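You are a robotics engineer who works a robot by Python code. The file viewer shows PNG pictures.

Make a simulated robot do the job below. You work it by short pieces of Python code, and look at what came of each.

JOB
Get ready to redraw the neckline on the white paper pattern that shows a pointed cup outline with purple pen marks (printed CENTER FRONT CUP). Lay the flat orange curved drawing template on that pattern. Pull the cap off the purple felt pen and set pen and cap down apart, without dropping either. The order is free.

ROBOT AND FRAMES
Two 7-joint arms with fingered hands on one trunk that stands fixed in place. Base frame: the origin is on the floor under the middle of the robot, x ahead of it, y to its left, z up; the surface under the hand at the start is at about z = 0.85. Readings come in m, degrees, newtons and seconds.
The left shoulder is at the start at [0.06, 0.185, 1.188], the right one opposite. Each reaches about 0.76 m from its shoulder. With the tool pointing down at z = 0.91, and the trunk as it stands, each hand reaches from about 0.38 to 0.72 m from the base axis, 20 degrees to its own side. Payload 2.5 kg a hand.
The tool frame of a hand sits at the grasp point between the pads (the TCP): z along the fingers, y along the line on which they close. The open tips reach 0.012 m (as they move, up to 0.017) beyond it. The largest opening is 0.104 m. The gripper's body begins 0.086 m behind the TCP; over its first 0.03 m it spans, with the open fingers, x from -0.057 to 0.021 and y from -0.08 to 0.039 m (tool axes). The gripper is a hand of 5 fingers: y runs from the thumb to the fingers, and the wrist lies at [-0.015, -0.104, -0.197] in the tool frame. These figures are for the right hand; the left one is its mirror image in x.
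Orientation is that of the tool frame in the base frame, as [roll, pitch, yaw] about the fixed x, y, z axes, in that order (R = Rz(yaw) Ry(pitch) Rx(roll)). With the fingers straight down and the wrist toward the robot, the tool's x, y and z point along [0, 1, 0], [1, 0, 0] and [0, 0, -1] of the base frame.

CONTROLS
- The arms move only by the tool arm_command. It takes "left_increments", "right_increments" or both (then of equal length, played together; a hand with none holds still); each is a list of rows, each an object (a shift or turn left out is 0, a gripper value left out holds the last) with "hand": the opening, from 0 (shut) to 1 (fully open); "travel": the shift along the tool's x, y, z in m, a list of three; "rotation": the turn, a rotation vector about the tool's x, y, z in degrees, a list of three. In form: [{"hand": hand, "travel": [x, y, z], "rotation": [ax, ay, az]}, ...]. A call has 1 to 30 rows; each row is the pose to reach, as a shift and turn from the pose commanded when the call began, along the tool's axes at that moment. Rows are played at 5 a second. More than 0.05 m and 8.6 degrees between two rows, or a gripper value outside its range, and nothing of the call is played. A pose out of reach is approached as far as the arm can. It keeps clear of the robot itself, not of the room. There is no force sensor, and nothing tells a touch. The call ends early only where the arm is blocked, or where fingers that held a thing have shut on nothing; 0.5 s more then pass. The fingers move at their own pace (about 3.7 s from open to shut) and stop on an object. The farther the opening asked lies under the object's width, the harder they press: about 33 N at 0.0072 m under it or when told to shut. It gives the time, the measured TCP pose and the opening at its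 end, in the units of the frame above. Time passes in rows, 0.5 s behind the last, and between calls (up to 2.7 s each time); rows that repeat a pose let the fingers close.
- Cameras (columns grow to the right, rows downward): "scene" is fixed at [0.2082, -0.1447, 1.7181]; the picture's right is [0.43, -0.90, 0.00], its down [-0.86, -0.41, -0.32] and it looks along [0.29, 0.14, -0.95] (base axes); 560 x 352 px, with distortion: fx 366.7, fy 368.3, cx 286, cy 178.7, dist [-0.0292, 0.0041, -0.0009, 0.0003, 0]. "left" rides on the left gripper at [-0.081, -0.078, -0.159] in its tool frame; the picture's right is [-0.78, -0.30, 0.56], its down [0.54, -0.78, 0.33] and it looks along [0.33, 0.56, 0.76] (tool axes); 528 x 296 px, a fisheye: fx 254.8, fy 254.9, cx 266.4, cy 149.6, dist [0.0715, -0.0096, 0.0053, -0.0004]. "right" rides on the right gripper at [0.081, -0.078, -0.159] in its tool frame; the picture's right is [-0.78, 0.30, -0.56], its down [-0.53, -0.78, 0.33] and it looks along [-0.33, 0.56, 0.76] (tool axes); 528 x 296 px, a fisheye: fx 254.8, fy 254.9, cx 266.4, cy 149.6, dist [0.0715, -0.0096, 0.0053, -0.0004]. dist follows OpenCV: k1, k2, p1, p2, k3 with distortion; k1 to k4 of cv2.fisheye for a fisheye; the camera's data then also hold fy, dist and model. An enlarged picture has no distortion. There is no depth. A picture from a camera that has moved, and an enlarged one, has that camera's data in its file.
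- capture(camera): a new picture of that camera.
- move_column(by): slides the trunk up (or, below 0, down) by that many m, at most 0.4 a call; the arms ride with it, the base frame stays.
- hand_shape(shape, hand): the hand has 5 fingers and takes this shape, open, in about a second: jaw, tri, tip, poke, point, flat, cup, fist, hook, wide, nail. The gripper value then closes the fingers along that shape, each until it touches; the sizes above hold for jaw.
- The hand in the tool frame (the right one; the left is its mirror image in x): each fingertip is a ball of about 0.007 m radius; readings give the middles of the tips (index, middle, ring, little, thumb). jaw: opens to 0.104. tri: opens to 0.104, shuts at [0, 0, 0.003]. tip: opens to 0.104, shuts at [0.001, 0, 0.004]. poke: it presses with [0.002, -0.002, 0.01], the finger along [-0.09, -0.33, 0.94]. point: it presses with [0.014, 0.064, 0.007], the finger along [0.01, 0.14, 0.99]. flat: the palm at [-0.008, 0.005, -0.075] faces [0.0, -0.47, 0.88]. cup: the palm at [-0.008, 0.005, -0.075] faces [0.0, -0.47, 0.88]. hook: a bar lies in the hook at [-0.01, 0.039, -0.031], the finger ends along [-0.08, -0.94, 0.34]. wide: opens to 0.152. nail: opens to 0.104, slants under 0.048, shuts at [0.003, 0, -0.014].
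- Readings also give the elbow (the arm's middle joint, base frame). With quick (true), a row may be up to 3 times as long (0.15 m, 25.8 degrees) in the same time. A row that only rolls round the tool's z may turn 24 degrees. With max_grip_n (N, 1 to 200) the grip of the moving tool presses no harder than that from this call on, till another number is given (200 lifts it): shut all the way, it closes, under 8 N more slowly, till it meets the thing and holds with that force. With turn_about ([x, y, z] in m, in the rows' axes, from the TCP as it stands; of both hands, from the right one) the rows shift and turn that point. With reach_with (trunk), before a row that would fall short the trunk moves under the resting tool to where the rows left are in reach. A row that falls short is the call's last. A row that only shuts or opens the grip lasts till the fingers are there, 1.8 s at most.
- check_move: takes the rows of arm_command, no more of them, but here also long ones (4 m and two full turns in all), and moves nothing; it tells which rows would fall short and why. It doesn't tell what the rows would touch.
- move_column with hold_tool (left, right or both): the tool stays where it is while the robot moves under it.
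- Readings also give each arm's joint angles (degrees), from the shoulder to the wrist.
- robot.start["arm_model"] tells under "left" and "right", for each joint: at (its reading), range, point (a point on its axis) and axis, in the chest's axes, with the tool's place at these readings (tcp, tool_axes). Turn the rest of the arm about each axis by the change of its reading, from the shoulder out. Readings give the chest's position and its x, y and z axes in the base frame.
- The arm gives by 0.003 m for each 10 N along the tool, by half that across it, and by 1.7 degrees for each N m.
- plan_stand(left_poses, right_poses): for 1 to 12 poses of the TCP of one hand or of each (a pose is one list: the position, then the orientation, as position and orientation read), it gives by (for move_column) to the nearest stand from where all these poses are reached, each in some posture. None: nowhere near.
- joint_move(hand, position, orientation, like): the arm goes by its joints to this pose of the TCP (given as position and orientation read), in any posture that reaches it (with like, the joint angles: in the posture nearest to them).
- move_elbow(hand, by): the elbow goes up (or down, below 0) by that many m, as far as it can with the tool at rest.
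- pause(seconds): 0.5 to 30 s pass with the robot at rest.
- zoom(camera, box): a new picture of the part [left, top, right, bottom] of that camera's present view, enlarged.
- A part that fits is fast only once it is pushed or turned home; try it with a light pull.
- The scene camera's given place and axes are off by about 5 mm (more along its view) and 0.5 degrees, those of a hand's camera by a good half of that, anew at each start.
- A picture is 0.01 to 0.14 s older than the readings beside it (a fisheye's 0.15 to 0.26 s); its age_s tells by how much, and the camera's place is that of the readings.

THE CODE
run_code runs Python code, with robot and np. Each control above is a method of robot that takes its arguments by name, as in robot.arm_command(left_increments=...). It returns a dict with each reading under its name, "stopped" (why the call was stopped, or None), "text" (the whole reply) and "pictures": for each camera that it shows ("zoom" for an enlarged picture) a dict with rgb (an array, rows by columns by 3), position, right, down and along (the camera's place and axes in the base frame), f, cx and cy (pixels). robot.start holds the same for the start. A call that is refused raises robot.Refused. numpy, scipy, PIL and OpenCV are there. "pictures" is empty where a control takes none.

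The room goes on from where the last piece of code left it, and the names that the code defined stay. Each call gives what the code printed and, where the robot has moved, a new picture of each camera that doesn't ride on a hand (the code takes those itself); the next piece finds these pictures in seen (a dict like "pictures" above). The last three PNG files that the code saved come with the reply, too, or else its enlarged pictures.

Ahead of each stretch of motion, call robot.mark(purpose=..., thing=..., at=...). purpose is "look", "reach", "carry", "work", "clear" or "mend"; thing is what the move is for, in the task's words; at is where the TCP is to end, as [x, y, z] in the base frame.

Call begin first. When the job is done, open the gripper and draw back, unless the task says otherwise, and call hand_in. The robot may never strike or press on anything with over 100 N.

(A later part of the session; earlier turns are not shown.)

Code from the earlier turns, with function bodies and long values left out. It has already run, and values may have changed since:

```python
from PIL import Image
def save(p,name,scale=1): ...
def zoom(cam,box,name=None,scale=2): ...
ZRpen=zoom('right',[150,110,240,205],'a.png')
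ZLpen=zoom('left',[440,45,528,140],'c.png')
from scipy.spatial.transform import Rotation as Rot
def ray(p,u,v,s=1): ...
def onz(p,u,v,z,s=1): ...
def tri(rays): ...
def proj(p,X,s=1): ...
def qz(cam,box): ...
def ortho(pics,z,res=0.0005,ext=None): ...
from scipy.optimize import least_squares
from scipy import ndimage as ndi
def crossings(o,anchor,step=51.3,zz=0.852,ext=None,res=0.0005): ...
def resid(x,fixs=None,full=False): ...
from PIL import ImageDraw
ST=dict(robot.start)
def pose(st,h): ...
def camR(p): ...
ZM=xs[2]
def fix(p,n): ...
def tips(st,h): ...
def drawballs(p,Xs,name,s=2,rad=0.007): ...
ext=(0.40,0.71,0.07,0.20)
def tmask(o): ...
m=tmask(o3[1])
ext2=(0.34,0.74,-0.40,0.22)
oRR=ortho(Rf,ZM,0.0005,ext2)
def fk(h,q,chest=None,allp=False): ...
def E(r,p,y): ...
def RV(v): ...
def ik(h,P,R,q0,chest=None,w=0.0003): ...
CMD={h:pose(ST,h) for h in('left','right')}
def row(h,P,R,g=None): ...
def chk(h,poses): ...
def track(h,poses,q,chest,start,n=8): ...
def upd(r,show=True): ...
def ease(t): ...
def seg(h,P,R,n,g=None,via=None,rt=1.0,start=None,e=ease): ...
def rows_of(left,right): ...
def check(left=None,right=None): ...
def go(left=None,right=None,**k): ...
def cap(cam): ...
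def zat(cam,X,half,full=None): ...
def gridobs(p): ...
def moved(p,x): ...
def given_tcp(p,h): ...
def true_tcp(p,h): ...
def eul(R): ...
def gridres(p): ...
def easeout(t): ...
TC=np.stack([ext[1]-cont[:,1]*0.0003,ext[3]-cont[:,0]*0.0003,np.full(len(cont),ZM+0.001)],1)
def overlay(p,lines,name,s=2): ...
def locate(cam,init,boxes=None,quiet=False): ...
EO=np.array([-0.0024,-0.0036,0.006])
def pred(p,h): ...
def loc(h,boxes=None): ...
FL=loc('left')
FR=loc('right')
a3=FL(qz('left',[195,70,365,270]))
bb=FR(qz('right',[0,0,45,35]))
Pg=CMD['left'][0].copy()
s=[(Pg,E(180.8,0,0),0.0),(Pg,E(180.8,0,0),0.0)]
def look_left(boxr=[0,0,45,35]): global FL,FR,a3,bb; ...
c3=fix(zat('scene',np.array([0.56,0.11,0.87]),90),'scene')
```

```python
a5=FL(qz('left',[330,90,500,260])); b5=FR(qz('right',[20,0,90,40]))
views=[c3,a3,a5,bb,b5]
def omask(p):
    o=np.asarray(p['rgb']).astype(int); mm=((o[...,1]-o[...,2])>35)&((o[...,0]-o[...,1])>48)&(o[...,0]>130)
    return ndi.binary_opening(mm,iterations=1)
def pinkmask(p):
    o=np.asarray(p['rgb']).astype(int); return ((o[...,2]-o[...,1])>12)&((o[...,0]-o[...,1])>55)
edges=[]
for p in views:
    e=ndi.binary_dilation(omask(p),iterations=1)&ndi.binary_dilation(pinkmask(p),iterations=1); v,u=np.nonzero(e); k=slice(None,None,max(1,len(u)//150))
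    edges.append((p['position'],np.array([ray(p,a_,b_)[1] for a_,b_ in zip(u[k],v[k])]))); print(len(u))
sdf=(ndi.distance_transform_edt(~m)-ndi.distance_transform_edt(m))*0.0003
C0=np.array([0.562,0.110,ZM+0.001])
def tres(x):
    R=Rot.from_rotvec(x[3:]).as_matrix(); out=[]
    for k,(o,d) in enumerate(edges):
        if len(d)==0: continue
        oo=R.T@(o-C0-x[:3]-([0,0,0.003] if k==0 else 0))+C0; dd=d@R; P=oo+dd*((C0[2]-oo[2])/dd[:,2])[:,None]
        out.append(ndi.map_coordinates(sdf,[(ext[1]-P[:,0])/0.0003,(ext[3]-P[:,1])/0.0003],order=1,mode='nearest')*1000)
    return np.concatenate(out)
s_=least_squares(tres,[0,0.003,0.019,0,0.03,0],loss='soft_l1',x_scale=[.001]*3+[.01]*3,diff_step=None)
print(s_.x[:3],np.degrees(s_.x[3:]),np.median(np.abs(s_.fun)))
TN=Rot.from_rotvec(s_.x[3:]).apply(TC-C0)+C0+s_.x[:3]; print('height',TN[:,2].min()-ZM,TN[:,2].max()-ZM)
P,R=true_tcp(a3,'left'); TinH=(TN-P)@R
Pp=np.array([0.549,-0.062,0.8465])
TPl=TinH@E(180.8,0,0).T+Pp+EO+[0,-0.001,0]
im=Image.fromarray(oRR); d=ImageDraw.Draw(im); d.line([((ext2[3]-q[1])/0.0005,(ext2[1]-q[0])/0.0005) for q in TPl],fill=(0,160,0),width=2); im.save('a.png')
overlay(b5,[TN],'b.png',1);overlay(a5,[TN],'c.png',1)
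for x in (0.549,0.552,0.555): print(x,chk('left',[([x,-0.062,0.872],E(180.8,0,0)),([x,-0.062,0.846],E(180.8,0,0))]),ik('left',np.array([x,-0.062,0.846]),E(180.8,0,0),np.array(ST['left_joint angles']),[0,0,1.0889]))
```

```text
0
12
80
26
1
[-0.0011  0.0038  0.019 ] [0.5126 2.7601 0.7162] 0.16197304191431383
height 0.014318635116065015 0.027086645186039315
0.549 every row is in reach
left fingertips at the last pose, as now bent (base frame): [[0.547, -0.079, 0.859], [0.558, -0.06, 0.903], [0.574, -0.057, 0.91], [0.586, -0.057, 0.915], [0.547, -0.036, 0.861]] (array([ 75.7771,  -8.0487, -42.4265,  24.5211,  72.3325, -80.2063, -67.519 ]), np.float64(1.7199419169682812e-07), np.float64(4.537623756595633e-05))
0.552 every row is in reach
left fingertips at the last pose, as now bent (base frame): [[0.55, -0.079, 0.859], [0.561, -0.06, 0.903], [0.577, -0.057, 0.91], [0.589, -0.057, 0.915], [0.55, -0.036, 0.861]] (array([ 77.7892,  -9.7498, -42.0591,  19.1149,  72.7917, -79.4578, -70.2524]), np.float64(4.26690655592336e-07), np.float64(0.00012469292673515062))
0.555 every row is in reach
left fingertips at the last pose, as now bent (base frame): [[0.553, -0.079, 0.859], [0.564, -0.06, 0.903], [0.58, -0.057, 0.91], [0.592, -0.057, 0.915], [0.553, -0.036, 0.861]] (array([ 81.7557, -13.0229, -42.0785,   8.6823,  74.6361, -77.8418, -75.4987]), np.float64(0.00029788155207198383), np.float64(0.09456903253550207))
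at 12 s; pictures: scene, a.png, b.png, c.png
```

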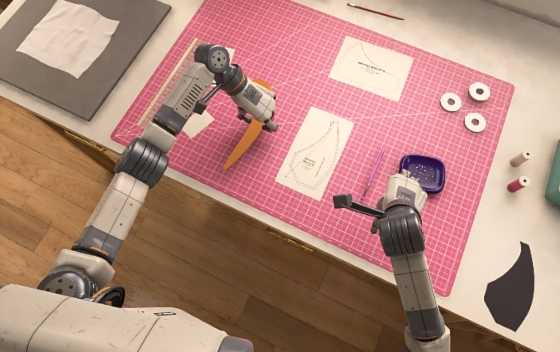

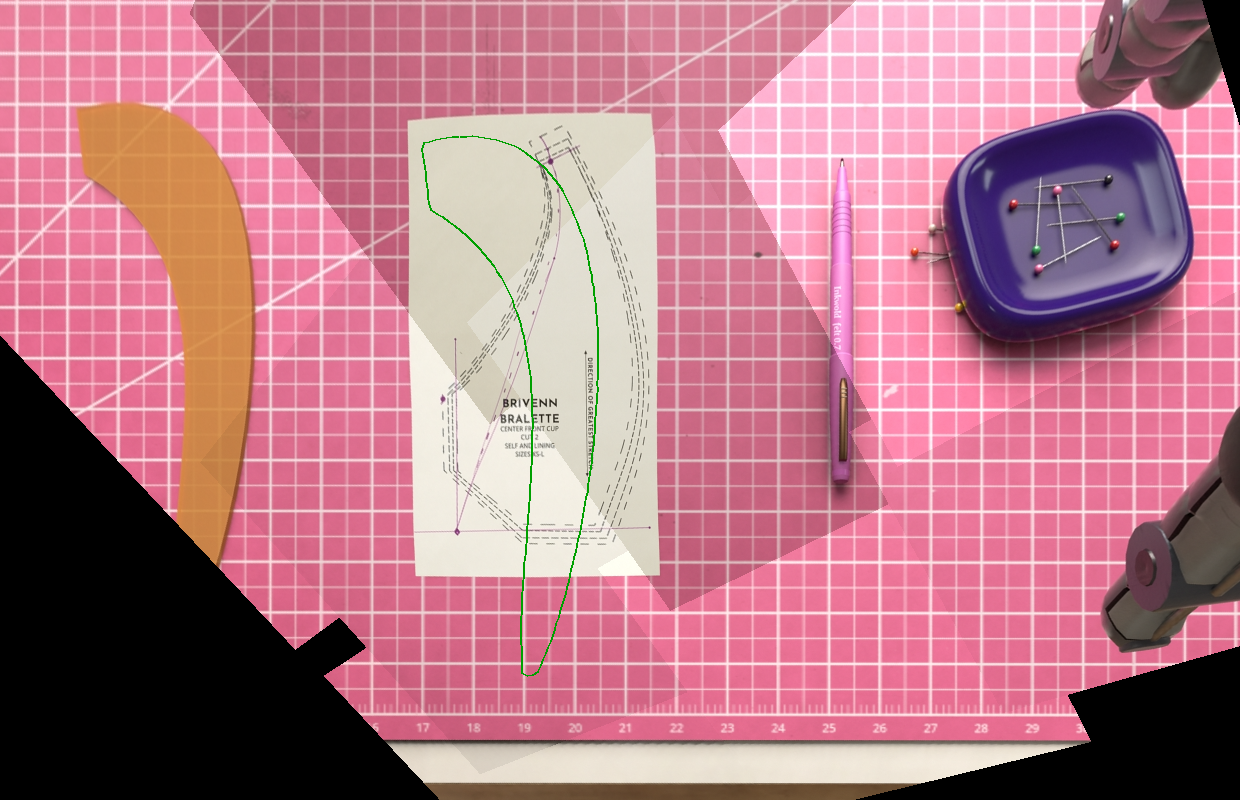

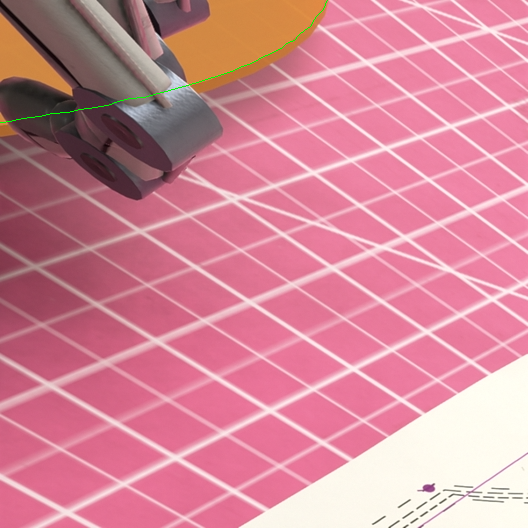

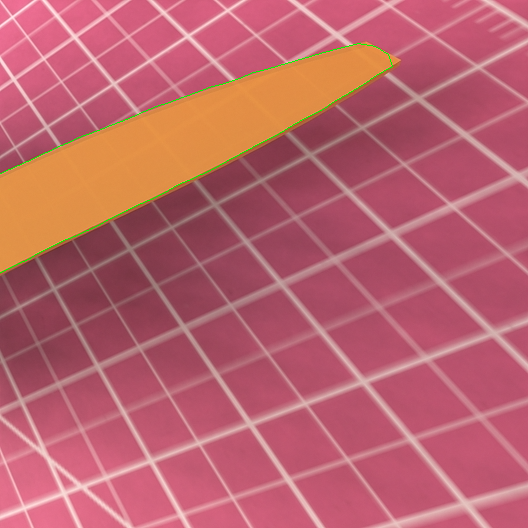

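```python
Pp=np.array([0.551,-0.062,0.8472])
robot.mark(purpose='carry',thing='orange curved drawing template',at=Pp.tolist())
s=seg('left',Pp,E(180.6,0,0),16,g=0.0,via=[[0.560,0.07,0.876],[0.551,-0.062,0.876],[0.551,-0.062,0.876]])
print(np.array([p[0] for p in s]))
if check(left=s): go(left=s)
FL=loc('left');FR=loc('right')
X=Pp+EO+[0,0,0.01]
a3=FL(qz('left',[195,90,355,250]));bb=FR(zat('right',X,85));c3=fix(zat('scene',X,90),'scene')
P,R=true_tcp(a3,'left'); print(P-EO,eul(R))
for p,f in ((a3,'a.png'),(bb,'b.png'),(c3,'c.png')): overlay(p,[TinH@R.T+P],f)
```

```text
[[ 0.5638  0.1124  0.8684]
 [ 0.5633  0.106   0.8693]
 [ 0.5623  0.0943  0.8706]
 [ 0.561   0.077   0.8719]
 [ 0.5593  0.0549  0.8731]
 [ 0.5575  0.0299  0.874 ]
 [ 0.5557  0.0047  0.8742]
 [ 0.5541 -0.018   0.8737]
 [ 0.5528 -0.0361  0.8722]
 [ 0.5519 -0.0488  0.8696]
 [ 0.5514 -0.0564  0.866 ]
 [ 0.5511 -0.0602  0.8614]
 [ 0.551  -0.0616  0.8564]
 [ 0.551  -0.062   0.8518]
 [ 0.551  -0.062   0.8485]
 [ 0.551  -0.062   0.8472]]
every row is in reach
left fingertips at the last pose, as now bent (base frame): [[0.549, -0.079, 0.86], [0.56, -0.06, 0.905], [0.576, -0.057, 0.912], [0.588, -0.057, 0.917], [0.549, -0.036, 0.862]]
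time_s: 15.7
left_position: [0.5499, -0.0628, 0.8481]
left_orientation: [-179.4, -0.1, 0.1]
left_grip_width: 0.0269
left_shape: nail
left_fingertips: [[-0.0019, 0.0166, -0.0129], [0.0084, -0.0019, -0.0571], [0.0246, -0.0055, -0.0641], [0.0371, -0.0061, -0.0707], [-0.0004, -0.0273, -0.0142]]
left_joint angles: [79.1, -6.8, -58.2, 22.0, 88.8, -76.6, -68.3]
left_elbow: [0.3213, 0.1376, 1.0514]
right_position: [0.4765, -0.2351, 0.9642]
right_orientation: [180.0, 0.0, 89.9]
right_grip_width: 0.1037
right_shape: jaw
right_fingertips: [[0.0055, 0.0581, 0.0028], [-0.012, 0.0585, 0.0041], [-0.0282, 0.0589, 0.0002], [-0.0425, 0.0569, -0.0185], [0.0, -0.0591, 0.0016]]
right_joint angles: [59.7, 55.0, -35.1, 112.9, -122.4, 95.4, -141.3]
right_elbow: [0.2096, -0.4, 1.0201]
left joints allow a turn about the tool's z of: [0.0, -140.0]
trunk travel left (down, up): [-0.483, 0.457]
chest position: [-0.0009, -0.0006, 1.0901]
chest axes: [[1.0, 0.0, -0.0001], [0.0, 1.0, 0.0], [0.0001, 0.0, 1.0]]
STOPPED None cmd [ 0.551  -0.062   0.8472] [ 0.4764 -0.2353  0.9637]
left 36 shift mm [-0.7896 -1.5594  2.4209] deg [ 0.0233 -0.1076 -0.0772] res mm 0.012
right 147 shift mm [0.0343 0.135  1.5298] deg [-0.0731  0.0153 -0.0553] res mm 0.043
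[ 0.5511 -0.0633  0.8485] [-179.3104   -0.1294    0.1521]
at 16 s; pictures: scene, a.png, b.png, c.png
```

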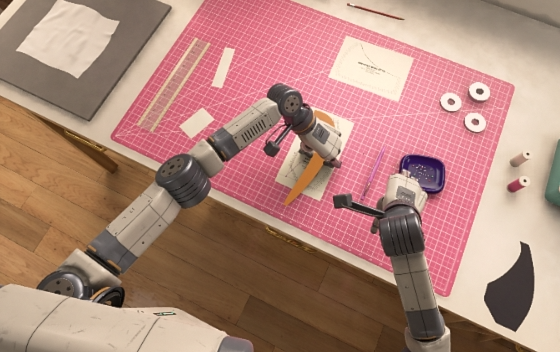

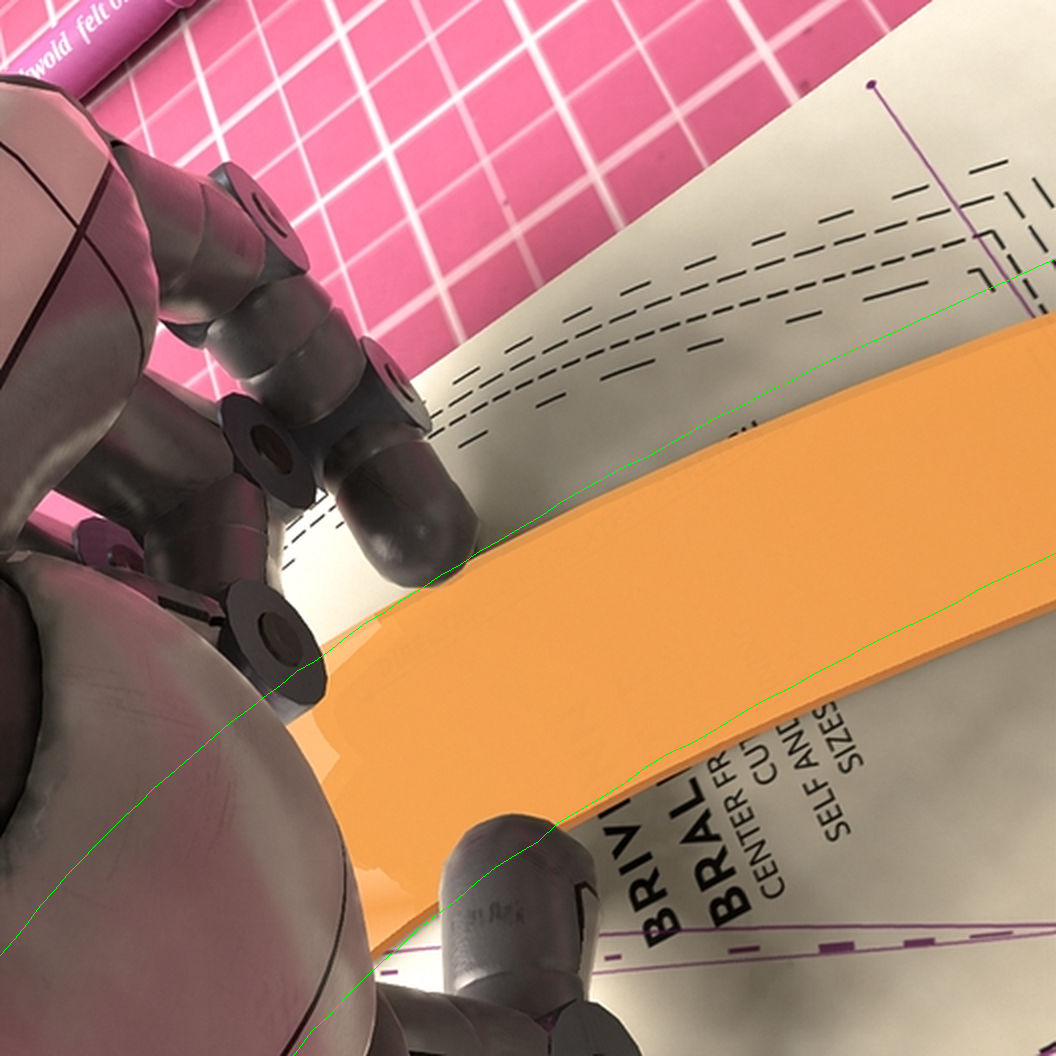

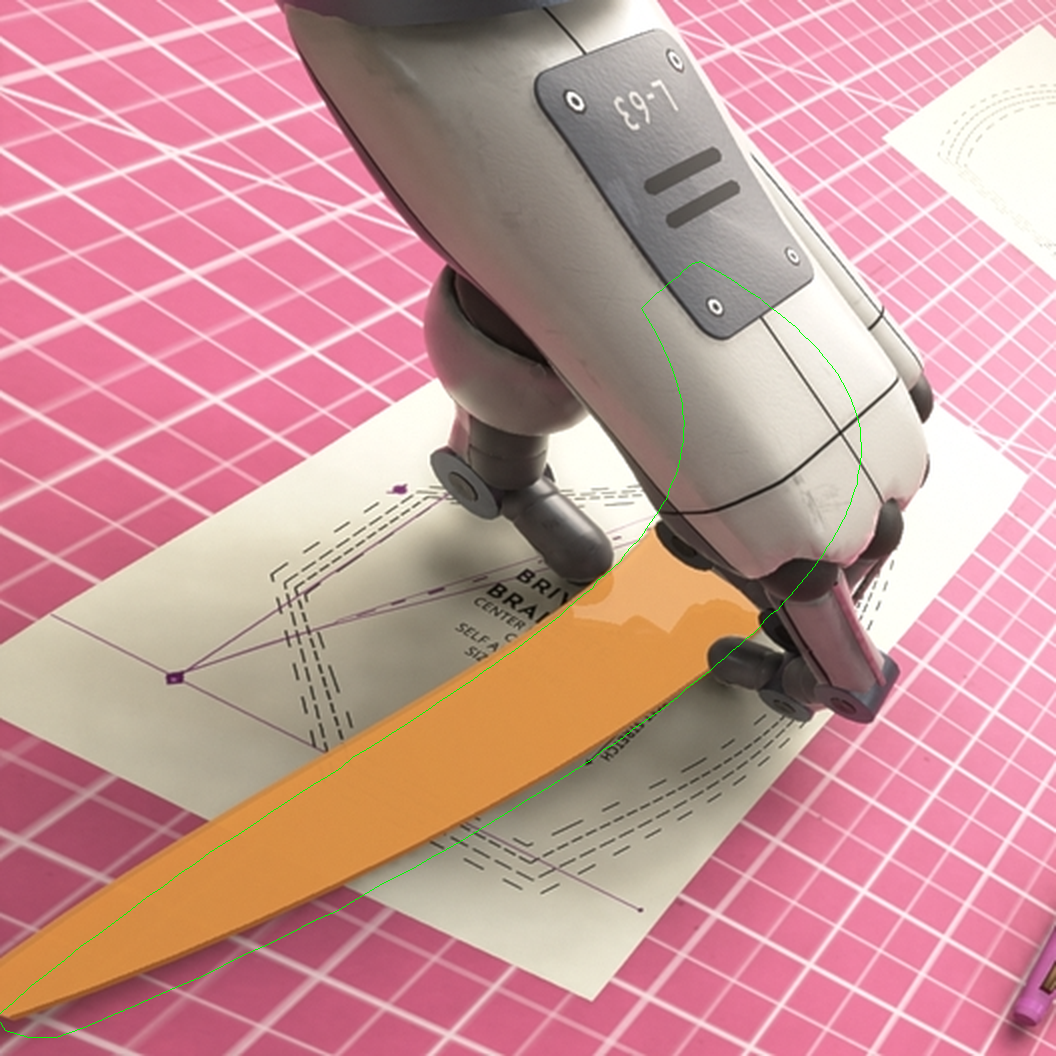

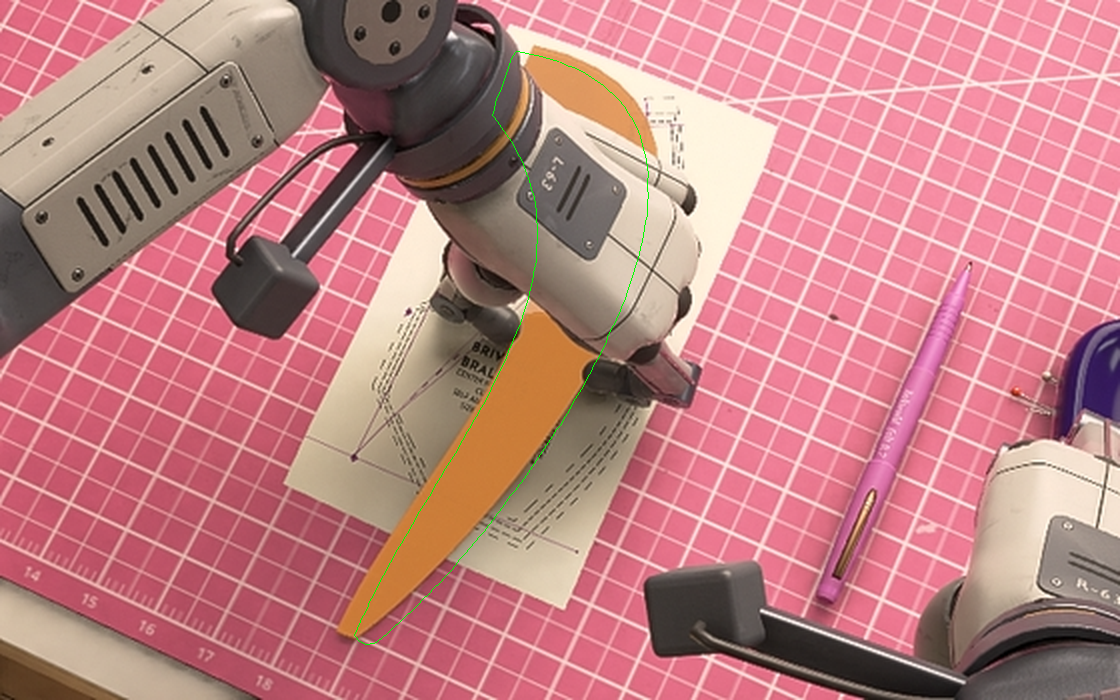

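```python
def tf(yaw,pitch=0,tilt=0): return E(180,0,yaw)@RV([pitch,0,0])@RV([0,tilt,0])
def chk2(L,R_):
    return robot.check_move(left_increments=[row('left',*p) for p in L],right_increments=[row('right',*p) for p in R_])['text'].split('\nleft fingertips')[0]
for yaw in (60,90):
  for pit in (0,-20,-30,-40):
    u=np.array([np.cos(np.radians(yaw)),np.sin(np.radians(yaw)),0]); Cc=np.array([0.50,-0.16,0.915])
    Rr=tf(yaw); Rl=tf(yaw,pit); Pr=Cc-Rr@[0.003,0,-0.013]; Pl=Cc+u*0.066-Rl@[-0.003,0,-0.013]
    W=np.array([0.52,0.14,0.95])
    L=[([0.54,-0.05,0.89],E(180,0,0)),(W,Rl),(W,Rl),(W,Rl),(Pl-Rl[:,2]*0.03+u*0.02,Rl),(Pl,Rl)]
    R_=[CMD['right'],CMD['right'],([0.542,-0.197,0.86],tf(0)),(Pr,Rr),(Pr,Rr),(Pr,Rr)]
    print(yaw,pit,chk2(L,R_))
```

```text
60 0 every row is in reach
60 -20 every row is in reach
60 -30 every row is in reach
60 -40 every row is in reach
90 0 every row is in reach
90 -20 every row is in reach
90 -30 every row is in reach
90 -40 every row is in reach
at 16 s; pictures: scene
```

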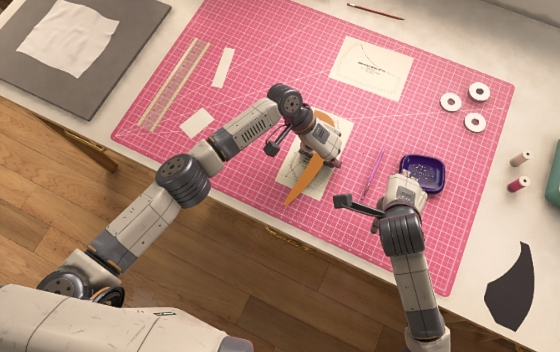

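```python
def spheres(h,P,R,elbow):
    sg=1 if h=='right' else -1; out=[]
    def capsule(n,a,b,r,k=6,world=False):
        for t in np.linspace(0,1,k):
            c=np.array(a)*(1-t)+np.array(b)*t
            out.append((n,c if world else P+R@(c*[sg,1,1]),r))
    capsule('wrist',[-.015,-.104,-.197],[-.015,-.104,-.197],.055,1)
    capsule('flange',[-.015,-.104,-.197],[-.015,-.05,-.125],.037)
    for x in (-0.038,-0.017,0.004): capsule('palm',[x,-.045,-.12],[x,.015,-.075],.021)
    capsule('thumb',[0,-.035,-.1],[0,-.045,-.05],.02); capsule('thumb2',[0,-.045,-.05],[0,-.04,-.02],.012)
    capsule('index',[0.005,.025,-.07],[0.003,.045,-.035],.012)
    capsule('cam',[.085,-.085,-.168],[.085,-.085,-.168],.029,1); capsule('bracket',[.02,-.078,-.162],[.085,-.085,-.168],.02)
    capsule('fore',elbow,P+R@np.array([-.015*sg,-.104,-.197]),.047,10,True)
    return out
def gap(Pl,Rl,el,Pr,Rr,er):
    A_=spheres('left',Pl,Rl,el);B_=spheres('right',Pr,Rr,er); res={}
    for n,c,r in A_:
        for n2,c2,r2 in B_:
            d=np.linalg.norm(c-c2)-r-r2; res[(n,n2)]=min(res.get((n,n2),9),d)
    return [(k,round(v,3)) for k,v in sorted(res.items(),key=lambda a:a[1])[:4]]
ch=np.array([0,0,1.089])
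for yaw in (60,75,90):
  for pr,pit in ((0,0),(0,-30),(0,-40),(10,-30),(-40,0)):
    u=np.array([np.cos(np.radians(yaw)),np.sin(np.radians(yaw)),0]); Cc=np.array([0.52,-0.16,0.915])
    Rr=tf(yaw,pr); Rl=tf(yaw,pit); Pr=Cc-Rr@[0.003,0,-0.013]; Pl=Cc+u*0.066-Rl@[-0.003,0,-0.013]
    ql,e1,_=ik('left',Pl,Rl,np.array([60,10,-50,70,60,-70,10.]),ch); qr,e2,_=ik('right',Pr,Rr,np.array([85,30,-70,90,-120,95,-100.]),ch)
    el=fk('left',ql,ch,True)[2][3]; er=fk('right',qr,ch,True)[2][3]
    print(yaw,pr,pit,ql.round(),qr.round(),el.round(2),er.round(2),round(e1+e2,4)); print('   ',gap(Pl,Rl,el,Pr,Rr,er))
```

```text
60 0 0 [ 73.  -1. -58.  66.  43. -77.  25.] [  82.   39.  -77.  102. -132.   98.  -94.] [0.32 0.16 1.02] [ 0.28 -0.34  1.06] 0.0
    [(('cam', 'flange'), np.float64(-0.063)), (('flange', 'cam'), np.float64(-0.063)), (('bracket', 'flange'), np.float64(-0.054)), (('flange', 'bracket'), np.float64(-0.054))]
60 0 -30 [ 48.   6. -49.  93.  12. -57.  30.] [  82.   39.  -77.  102. -132.   98.  -94.] [0.27 0.2  0.92] [ 0.28 -0.34  1.06] 0.0
    [(('flange', 'cam'), np.float64(0.016)), (('cam', 'wrist'), np.float64(0.02)), (('wrist', 'cam'), np.float64(0.024)), (('flange', 'bracket'), np.float64(0.025))]
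60 0 -40 [ 36.   4. -43.  96.   2. -46.  25.] [  82.   39.  -77.  102. -132.   98.  -94.] [0.23 0.19 0.88] [ 0.28 -0.34  1.06] 0.0
    [(('palm', 'thumb'), np.float64(0.027)), (('palm', 'palm'), np.float64(0.029)), (('index', 'palm'), np.float64(0.033)), (('palm', 'thumb2'), np.float64(0.038))]
60 10 -30 [ 48.   6. -49.  93.  12. -57.  30.] [  82.   38.  -74.   93. -123.   98. -101.] [0.27 0.2  0.92] [ 0.28 -0.34  1.06] 0.0
    [(('palm', 'thumb'), np.float64(0.027)), (('palm', 'palm'), np.float64(0.029)), (('index', 'palm'), np.float64(0.033)), (('palm', 'thumb2'), np.float64(0.038))]
60 -40 0 [ 73.  -1. -58.  66.  43. -77.  25.] [  95.   31. -118.  116. -164.  106.  -58.] [0.32 0.16 1.02] [ 0.3  -0.31  1.1 ] 0.0
    [(('fore', 'cam'), np.float64(0.024)), (('thumb', 'palm'), np.float64(0.027)), (('palm', 'palm'), np.float64(0.029)), (('palm', 'index'), np.float64(0.033))]
75 0 0 [ 70.  -2. -59.  74.  33. -87.  44.] [  80.   44.  -76.  104. -130.   88. -108.] [0.32 0.16 1.01] [ 0.26 -0.36  1.06] 0.0
    [(('cam', 'flange'), np.float64(-0.063)), (('flange', 'cam'), np.float64(-0.063)), (('bracket', 'flange'), np.float64(-0.054)), (('flange', 'bracket'), np.float64(-0.054))]
75 0 -30 [ 48.   4. -57.  97.  -5. -73.  50.] [  80.   44.  -76.  104. -130.   88. -108.] [0.27 0.19 0.92] [ 0.26 -0.36  1.06] 0.0
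    [(('flange', 'cam'), np.float64(0.016)), (('cam', 'wrist'), np.float64(0.02)), (('cam', 'fore'), np.float64(0.024)), (('wrist', 'cam'), np.float64(0.024))]
75 0 -40 [ 40.   4. -55.  99. -20. -63.  52.] [  80.   44.  -76.  104. -130.   88. -108.] [0.24 0.19 0.89] [ 0.26 -0.36  1.06] 0.0
    [(('palm', 'thumb'), np.float64(0.027)), (('palm', 'palm'), np.float64(0.029)), (('index', 'palm'), np.float64(0.033)), (('palm', 'thumb2'), np.float64(0.038))]
75 10 -30 [ 48.   4. -57.  97.  -5. -73.  50.] [  82.   41.  -73.   95. -120.   91. -116.] [0.27 0.19 0.92] [ 0.27 -0.35  1.06] 0.0
    [(('palm', 'thumb'), np.float64(0.027)), (('palm', 'palm'), np.float64(0.029)), (('index', 'palm'), np.float64(0.033)), (('palm', 'thumb2'), np.float64(0.038))]
75 -40 0 [ 70.  -2. -59.  74.  33. -87.  44.] [ 117.   25. -147.  123. -164.   86.  -40.] [0.32 0.16 1.01] [ 0.29 -0.29  1.19] 0.0005
    [(('thumb', 'palm'), np.float64(0.027)), (('palm', 'palm'), np.float64(0.029)), (('fore', 'cam'), np.float64(0.032)), (('palm', 'index'), np.float64(0.033))]
90 0 0 [ 70.  -5. -60.  76.  26. -97.  60.] [  79.   49.  -74.  105. -125.   78. -125.] [0.31 0.14 1.  ] [ 0.25 -0.38  1.06] 0.0
    [(('flange', 'cam'), np.float64(-0.063)), (('cam', 'flange'), np.float64(-0.063)), (('bracket', 'flange'), np.float64(-0.054)), (('flange', 'bracket'), np.float64(-0.054))]
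90 0 -30 [ 54.  -1. -67.  95. -13. -91.  66.] [  79.   49.  -74.  105. -125.   78. -125.] [0.28 0.16 0.94] [ 0.25 -0.38  1.06] 0.0
    [(('flange', 'cam'), np.float64(0.016)), (('cam', 'fore'), np.float64(0.019)), (('cam', 'wrist'), np.float64(0.02)), (('wrist', 'cam'), np.float64(0.024))]
90 0 -40 [ 50.   1. -71.  97. -25. -87.  70.] [  79.   49.  -74.  105. -125.   78. -125.] [0.27 0.17 0.92] [ 0.25 -0.38  1.06] 0.0
    [(('palm', 'thumb'), np.float64(0.027)), (('palm', 'palm'), np.float64(0.029)), (('index', 'palm'), np.float64(0.033)), (('palm', 'thumb2'), np.float64(0.038))]
90 10 -30 [ 54.  -1. -67.  95. -13. -91.  66.] [  81.   43.  -72.   94. -116.   84. -132.] [0.28 0.16 0.94] [ 0.27 -0.36  1.06] 0.0
    [(('palm', 'thumb'), np.float64(0.027)), (('palm', 'palm'), np.float64(0.029)), (('index', 'palm'), np.float64(0.033)), (('cam', 'fore'), np.float64(0.035))]
90 -40 0 [ 70.  -5. -60.  76.  26. -97.  60.] [ 124.   31. -147.  124. -164.   70.  -50.] [0.31 0.14 1.  ] [ 0.27 -0.31  1.21] 0.0138
    [(('thumb', 'palm'), np.float64(0.027)), (('palm', 'palm'), np.float64(0.029)), (('palm', 'index'), np.float64(0.033)), (('thumb2', 'palm'), np.float64(0.038))]
at 16 s; pictures: none, as the robot has not moved
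```

```python
robot.mark(purpose='clear',thing='orange curved drawing template',at=[0.547,-0.060,0.885])
g=0.045/0.104
s=[(Pp,E(180.6,0,0),g)]*2+seg('left',[0.547,-0.060,0.885],E(180,0,0),5,g=g,via=[Pp+[0,0,0.02]])
go(left=s)
FR=loc('right')
Xp=np.array([0.58,-0.2,ZM])
sp=[fix(zat('scene',Xp+[d,0,0],46),'scene') for d in (-0.045,0.045)]
rp=[FR(zat('right',Xp+[d,0,0],55)) for d in (-0.045,0.045)]
ext3=(0.485,0.675,-0.23,-0.17)
os_=[ortho(P_,ZM+0.0055,0.0002,ext3) for P_ in (sp,rp,[fix(ZRpen,'right')],[fix(ZLpen,'left')])]
Image.fromarray(np.hstack(os_)).save('a.png')
save(zat('scene',np.array([0.56,-0.05,ZM]),100),'b.png',2)
```

```text
time_s: 18.1
left_position: [0.547, -0.0606, 0.8856]
left_orientation: [-179.9, -0.1, 0.1]
left_grip_width: 0.0448
left_shape: nail
left_fingertips: [[-0.0017, 0.0298, -0.0137], [0.0092, -0.0038, -0.0475], [0.0254, -0.0066, -0.0556], [0.036, -0.008, -0.0618], [-0.001, -0.0297, -0.0141]]
left_joint angles: [82.8, -2.0, -64.8, 31.0, 96.5, -78.0, -61.7]
left_elbow: [0.329, 0.1592, 1.0629]
right_position: [0.4764, -0.2351, 0.9643]
right_orientation: [180.0, 0.0, 89.9]
right_grip_width: 0.1037
right_shape: jaw
right_fingertips: [[0.0055, 0.0581, 0.0028], [-0.012, 0.0585, 0.0041], [-0.0282, 0.0589, 0.0002], [-0.0425, 0.0569, -0.0185], [0.0, -0.0591, 0.0016]]
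right_joint angles: [60.1, 54.9, -35.1, 112.7, -122.2, 95.8, -141.4]
right_elbow: [0.2118, -0.4019, 1.0189]
left joints allow a turn about the tool's z of: [0.0, -140.0]
trunk travel left (down, up): [-0.483, 0.457]
chest position: [0.0005, -0.0005, 1.0876]
chest axes: [[1.0, 0.0, 0.0], [0.0, 1.0, -0.0001], [0.0, 0.0001, 1.0]]
STOPPED None cmd [ 0.547 -0.06   0.885] [ 0.4764 -0.2353  0.9637]
right 139 shift mm [-0.0817  0.0476  0.9949] deg [-0.0681  0.0046 -0.0596] res mm 0.041
at 18 s; pictures: scene, a.png, b.png
```

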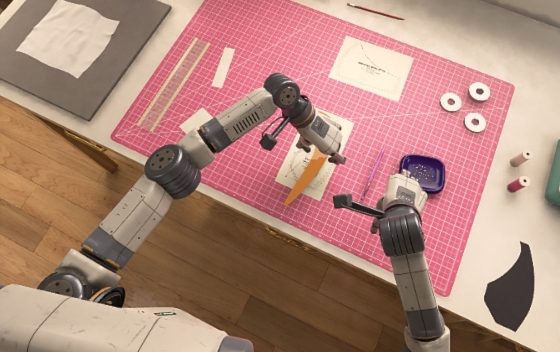

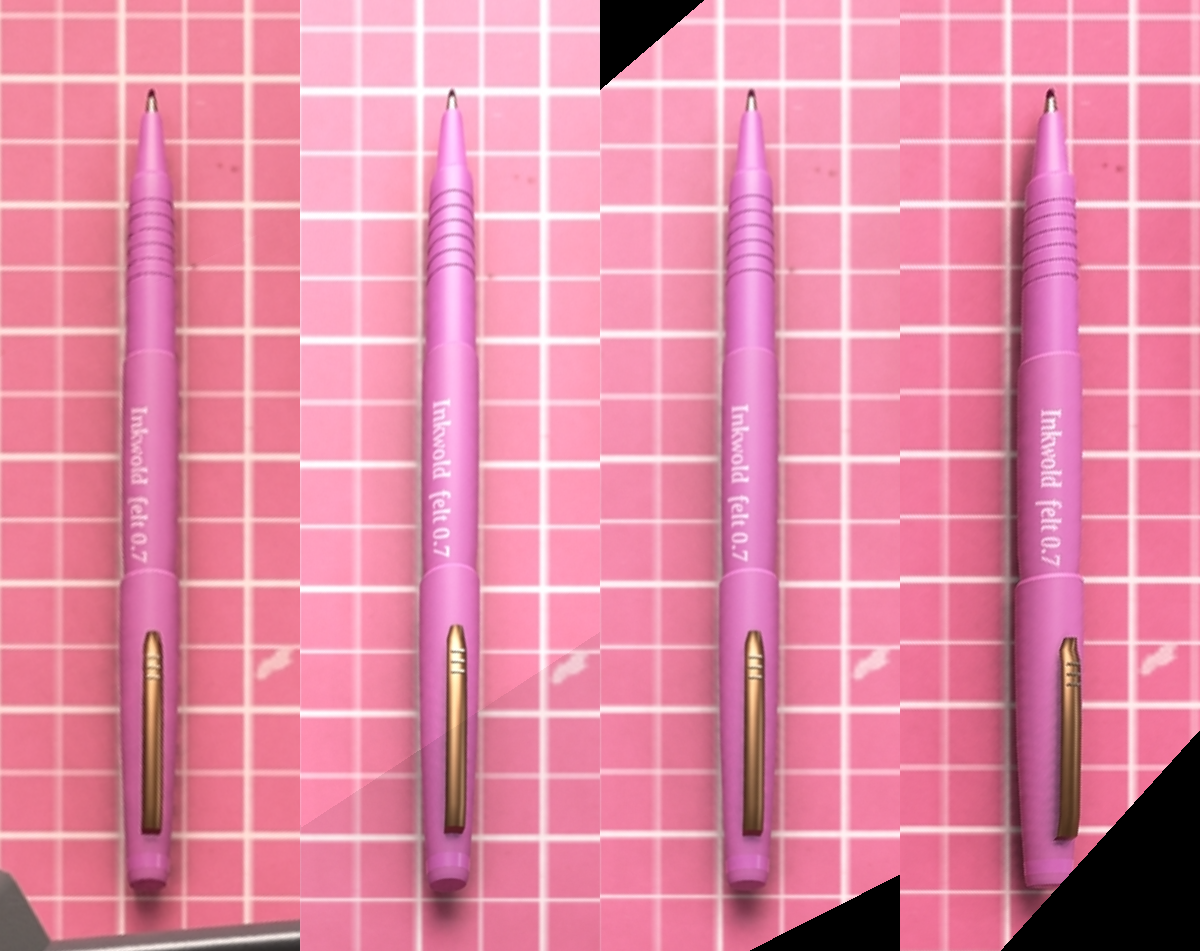

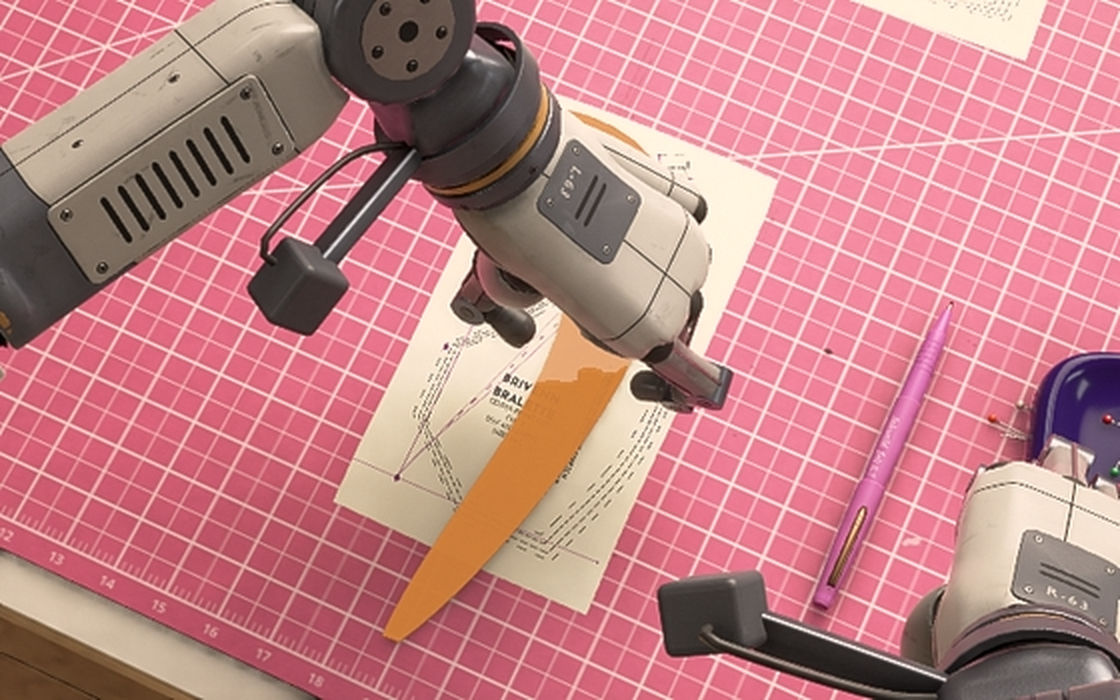

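```python
def simgap(sl,sr):
    ql=np.array(ST['left_joint angles']);qr=np.array(ST['right_joint angles']);ch=np.array(ST['chest position'])
    for i,(l_,r_) in enumerate(zip(sl,sr)):
        ql,e1,_=ik('left',l_[0],l_[1],ql,ch); qr,e2,_=ik('right',r_[0],r_[1],qr,ch)
        el=fk('left',ql,ch,True)[2][3]; er=fk('right',qr,ch,True)[2][3]
        g_=gap(l_[0],l_[1],el,r_[0],r_[1],er)[0]
        if i%2==1 or i==len(sl)-1: print(i,g_[0],float(g_[1]),ql.round(),qr.round(),el.round(2),round(e1+e2,4))
YAW=65
sl=seg('left',[0.55,0.05,0.97],tf(YAW,-28),16,g=0.045/0.104,via=[[0.547,-0.01,0.95]]); sl+= [sl[-1]]*4
sr=seg('right',[0.540,-0.196,0.866],tf(0),20,g=0.023/0.104,via=[[0.535,-0.20,0.90]])
simgap(sl,sr); check(sl,sr)
```

```text
1 ('index', 'index') 0.127 [ 81.   3. -65.  40.  96. -76. -56.] [  60.   54.  -36.  113. -124.   97. -139.] [0.33 0.18 1.05] 0.0
3 ('cam', 'cam') 0.119 [ 79.  12. -64.  56.  93. -70. -43.] [  61.   50.  -39.  112. -130.  100. -132.] [0.33 0.22 1.04] 0.0
5 ('cam', 'cam') 0.103 [ 77.  21. -64.  72.  87. -63. -27.] [  62.   46.  -43.  109. -138.  104. -122.] [0.31 0.26 1.04] 0.0
7 ('palm', 'cam') 0.078 [ 74.  29. -63.  86.  77. -57.  -9.] [  63.   39.  -46.  105. -145.  110. -112.] [0.3  0.3  1.03] 0.0
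9 ('palm', 'cam') 0.063 [ 71.  35. -61.  97.  64. -54.  10.] [  64.   33.  -49.   98. -152.  115. -102.] [0.28 0.33 1.02] 0.0
11 ('index', 'cam') 0.069 [ 68.  39. -58. 105.  50. -56.  27.] [  73.   31.  -64.   89. -144.  115.  -83.] [0.27 0.34 1.01] 0.0
13 ('index', 'cam') 0.085 [ 65.  40. -56. 110.  40. -58.  37.] [  79.   27.  -74.   79. -137.  115.  -70.] [0.26 0.35 1.  ] 0.0
15 ('palm', 'wrist') 0.081 [ 63.  41. -55. 112.  37. -59.  41.] [  82.   23.  -80.   71. -131.  115.  -61.] [0.26 0.35 1.  ] 0.0
17 ('palm', 'wrist') 0.074 [ 63.  41. -55. 112.  37. -59.  41.] [  83.   20.  -83.   65. -127.  115.  -56.] [0.26 0.35 1.  ] 0.0
19 ('palm', 'wrist') 0.073 [ 63.  41. -55. 112.  37. -59.  41.] [  84.   19.  -84.   62. -126.  115.  -54.] [0.26 0.35 1.  ] 0.0
every row is in reach
left fingertips at the last pose, as now bent (base frame): [[0.568, 0.041, 0.997], [0.531, 0.069, 1.01], [0.532, 0.086, 1.016], [0.532, 0.098, 1.021], [0.519, 0.063, 0.969]]
right fingertips at the last pose, as now bent (base frame): [[0.546, -0.254, 0.863], [0.529, -0.255, 0.862], [0.512, -0.255, 0.866], [0.497, -0.253, 0.885], [0.54, -0.137, 0.864]]
at 18 s; pictures: scene
```

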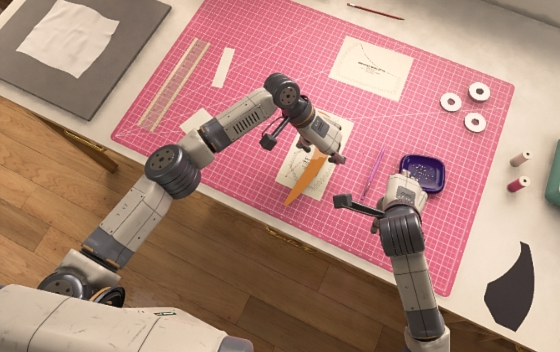

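```python
robot.mark(purpose='reach',thing='purple felt pen (by its cap)',at=[0.540,-0.196,0.845])
upd(robot.hand_shape(shape='nail',hand='right'),False)
go(sl,sr,max_grip_n=200)
FL=loc('left');FR=loc('right')
Xc=np.array([0.540,-0.1997,ZM+0.012])
def look_right(Xc,hl=30,hr=50):
    global al,ar,cs
    al=FL(zat('left',Xc,hl)); ar=FR(zat('right',Xc,hr)); cs=fix(zat('scene',Xc,46),'scene')
    P,R=true_tcp(ar,'right'); print('right true',P-EO,eul(R)); T=P+np.array(ST['right_fingertips'])[[0,4]]@R.T; print(T)
    for p,f in ((al,'a.png'),(ar,'b.png'),(cs,'c.png')): drawballs(p,T,f)
look_right(Xc+[0,0,0.008])
```

```text
time_s: 23.3
left_position: [0.5508, 0.0498, 0.9694]
left_orientation: [152.2, 0.0, 64.8]
left_grip_width: 0.0448
left_shape: nail
left_fingertips: [[-0.0017, 0.0298, -0.0137], [0.0092, -0.0038, -0.0475], [0.0254, -0.0066, -0.0556], [0.036, -0.008, -0.0618], [-0.001, -0.0297, -0.0141]]
left_joint angles: [71.9, 43.7, -65.9, 111.2, 38.3, -55.1, 47.2]
left_elbow: [0.2606, 0.3572, 1.0307]
right_position: [0.5385, -0.1973, 0.8672]
right_orientation: [-179.9, 0.2, 0.1]
right_grip_width: 0.0229
right_shape: nail
right_fingertips: [[0.0021, 0.0193, -0.0138], [-0.0099, -0.004, -0.0476], [-0.0247, -0.0067, -0.0551], [-0.0367, -0.0084, -0.0618], [0.0015, -0.0188, -0.0156]]
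right_joint angles: [89.4, 19.1, -94.7, 62.4, -116.1, 110.3, -50.9]
right_elbow: [0.3215, -0.2542, 1.0836]
left joints allow a turn about the tool's z of: [180.0, -140.0]
right joints allow a turn about the tool's z of: [30.0, -120.0]
trunk travel left (down, up): [-0.483, 0.457]
chest position: [0.0005, -0.0005, 1.0881]
chest axes: [[1.0, 0.0, 0.0], [0.0, 1.0, 0.0001], [0.0, -0.0001, 1.0]]
STOPPED None cmd [0.55 0.05 0.97] [ 0.54  -0.196  0.866]
left 174 shift mm [-0.4554 -0.2033  0.0696] deg [ 0.0418 -0.0097 -0.07  ] res mm 0.036
right 60 shift mm [-2.298   1.0149 -0.0233] deg [ 0.0527 -0.1066  0.6403] res mm 0.017
right true [ 0.538  -0.1975  0.8662] [179.9812  -0.0032   0.7216]
[[ 0.5379 -0.2204  0.886 ]
 [ 0.5368 -0.1823  0.8878]]
at 23 s; pictures: scene, a.png, b.png, c.png
```

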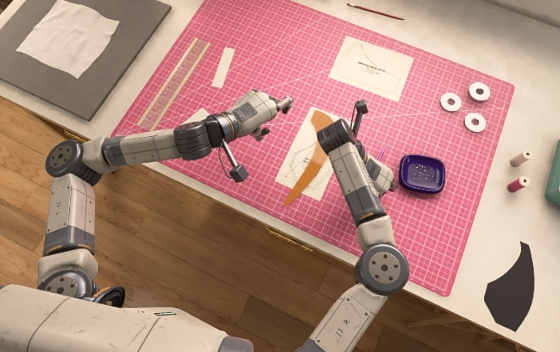

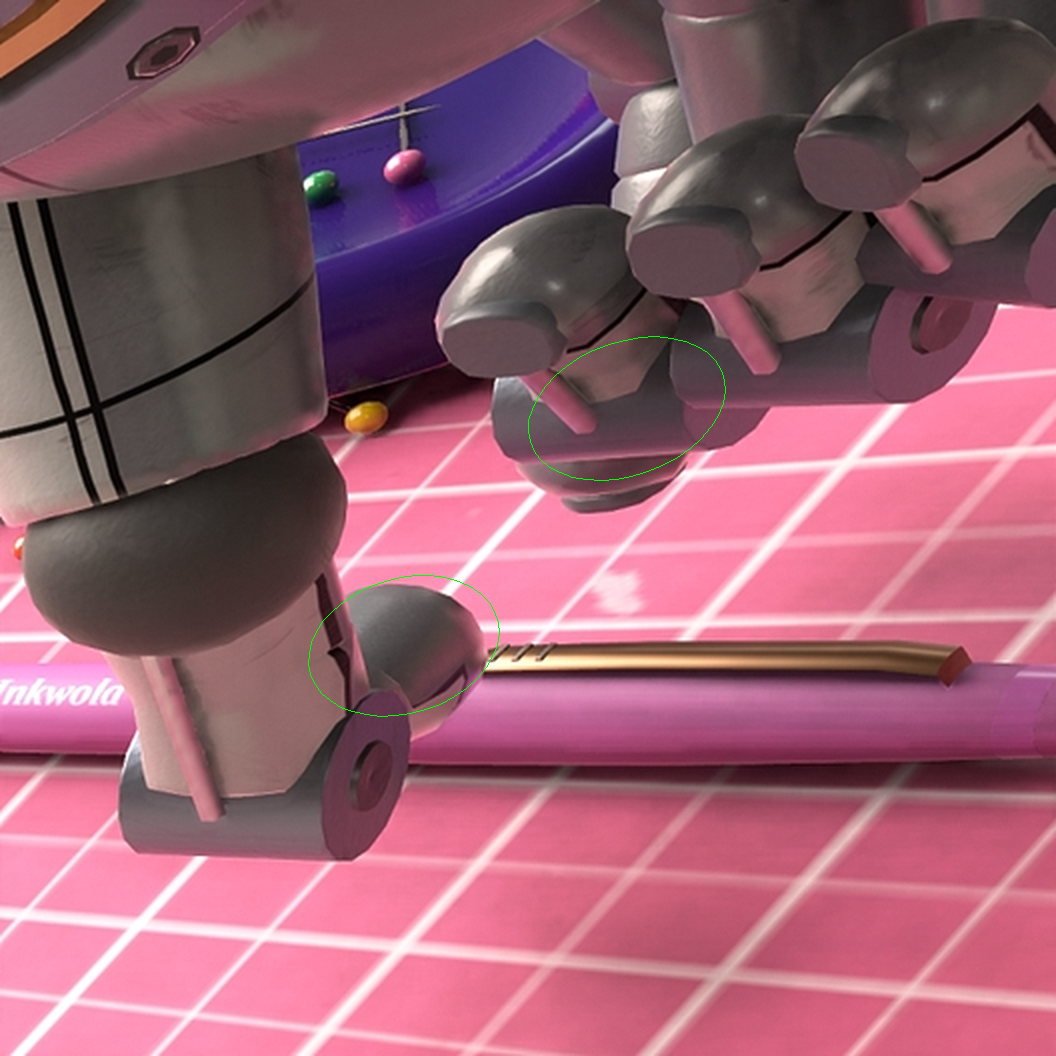

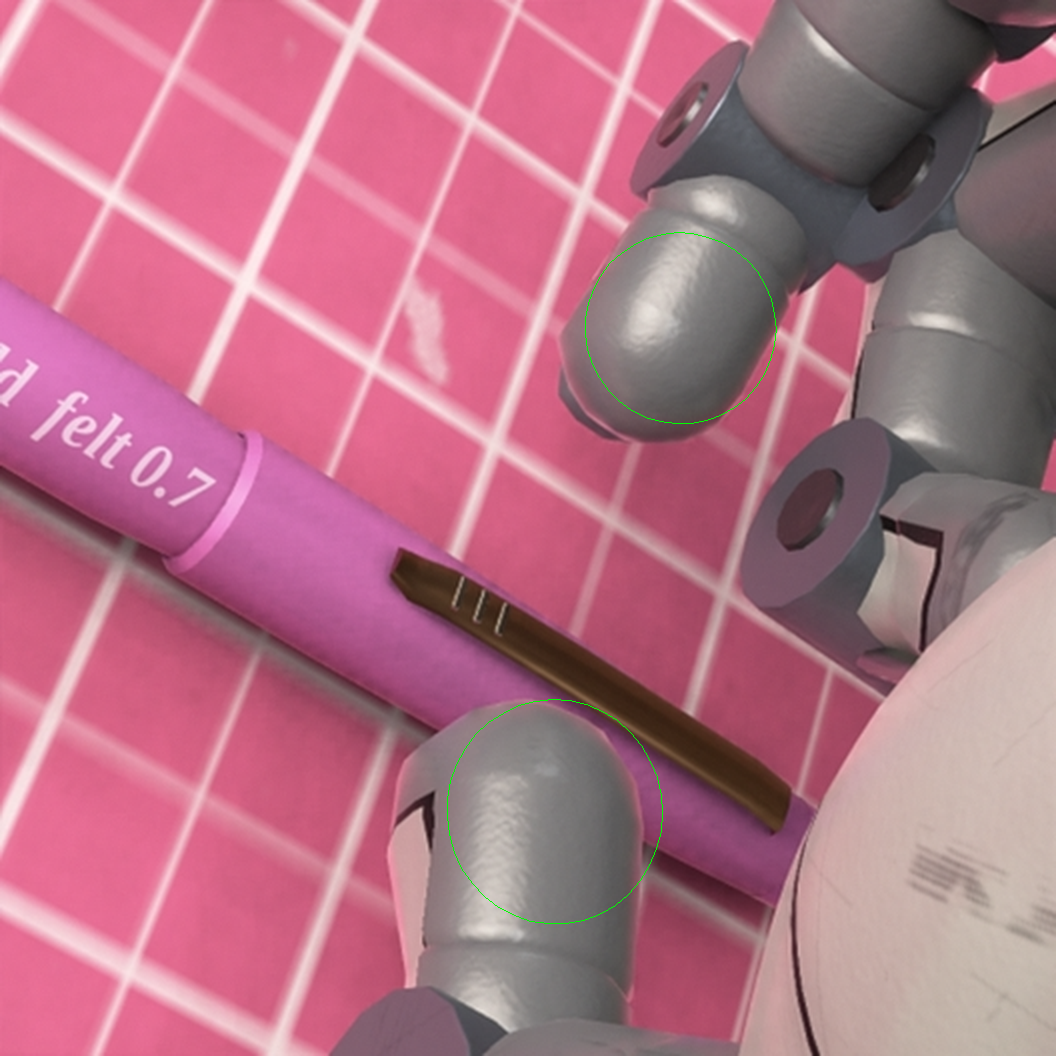

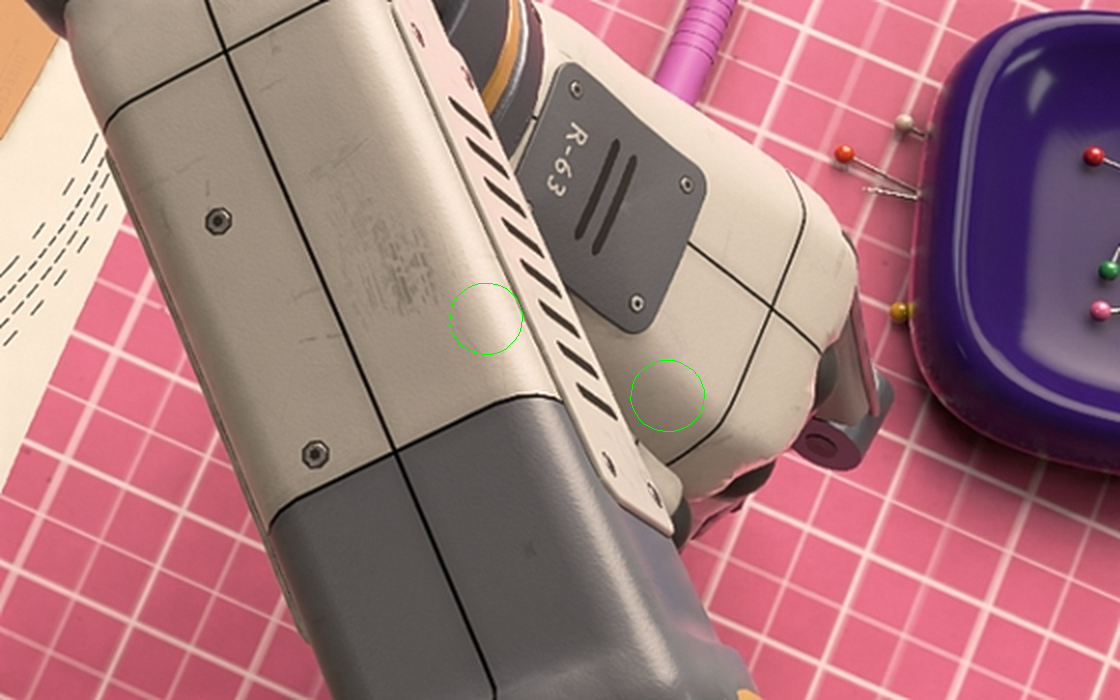

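```python
Pc=np.array([0.5405,-0.1953,0.8442])
s=seg('right',Pc,E(180.3,0,0),6,e=easeout)
go(right=s)
FL=loc('left');FR=loc('right'); Xc=np.array([0.540,-0.1997,ZM+0.007]); look_right(Xc)
```

```text
time_s: 24.9
left_position: [0.5505, 0.0499, 0.9694]
left_orientation: [152.2, 0.0, 64.8]
left_grip_width: 0.0448
left_shape: nail
left_fingertips: [[-0.0017, 0.0298, -0.0137], [0.0092, -0.0038, -0.0475], [0.0254, -0.0066, -0.0556], [0.036, -0.008, -0.0618], [-0.001, -0.0297, -0.0141]]
left_joint angles: [71.8, 43.7, -65.9, 111.2, 38.2, -55.1, 47.2]
left_elbow: [0.2606, 0.3572, 1.0307]
right_position: [0.5404, -0.1972, 0.8458]
right_orientation: [-179.7, 0.0, 0.0]
right_grip_width: 0.0233
right_shape: nail
right_fingertips: [[0.0035, 0.0181, -0.0148], [-0.0099, -0.004, -0.0476], [-0.0247, -0.0067, -0.0551], [-0.0367, -0.0084, -0.0618], [0.0015, -0.0188, -0.0156]]
right_joint angles: [89.7, 18.1, -100.5, 60.8, -112.4, 105.6, -49.3]
right_elbow: [0.3228, -0.2491, 1.085]
right joints allow a turn about the tool's z of: [30.0, -120.0]
trunk travel left (down, up): [-0.483, 0.457]
chest position: [0.0005, 0.0012, 1.0883]
chest axes: [[1.0, 0.0, 0.0005], [0.0, 1.0, -0.0001], [-0.0005, 0.0001, 1.0]]
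STOPPED None cmd [0.55 0.05 0.97] [ 0.5405 -0.1953  0.8442]
left 156 shift mm [-0.3452 -0.405   0.651 ] deg [ 0.046  -0.0592 -0.0778] res mm 0.029
right 47 shift mm [-1.4752  0.2206 -0.5682] deg [-0.2111 -0.0925  0.0971] res mm 0.016
right true [ 0.5397 -0.1975  0.8452] [179.9006  -0.0977  -0.0328]
[[ 0.5407 -0.2191  0.8661]
 [ 0.5387 -0.1822  0.8668]]
at 25 s; pictures: scene, a.png, b.png, c.png
```

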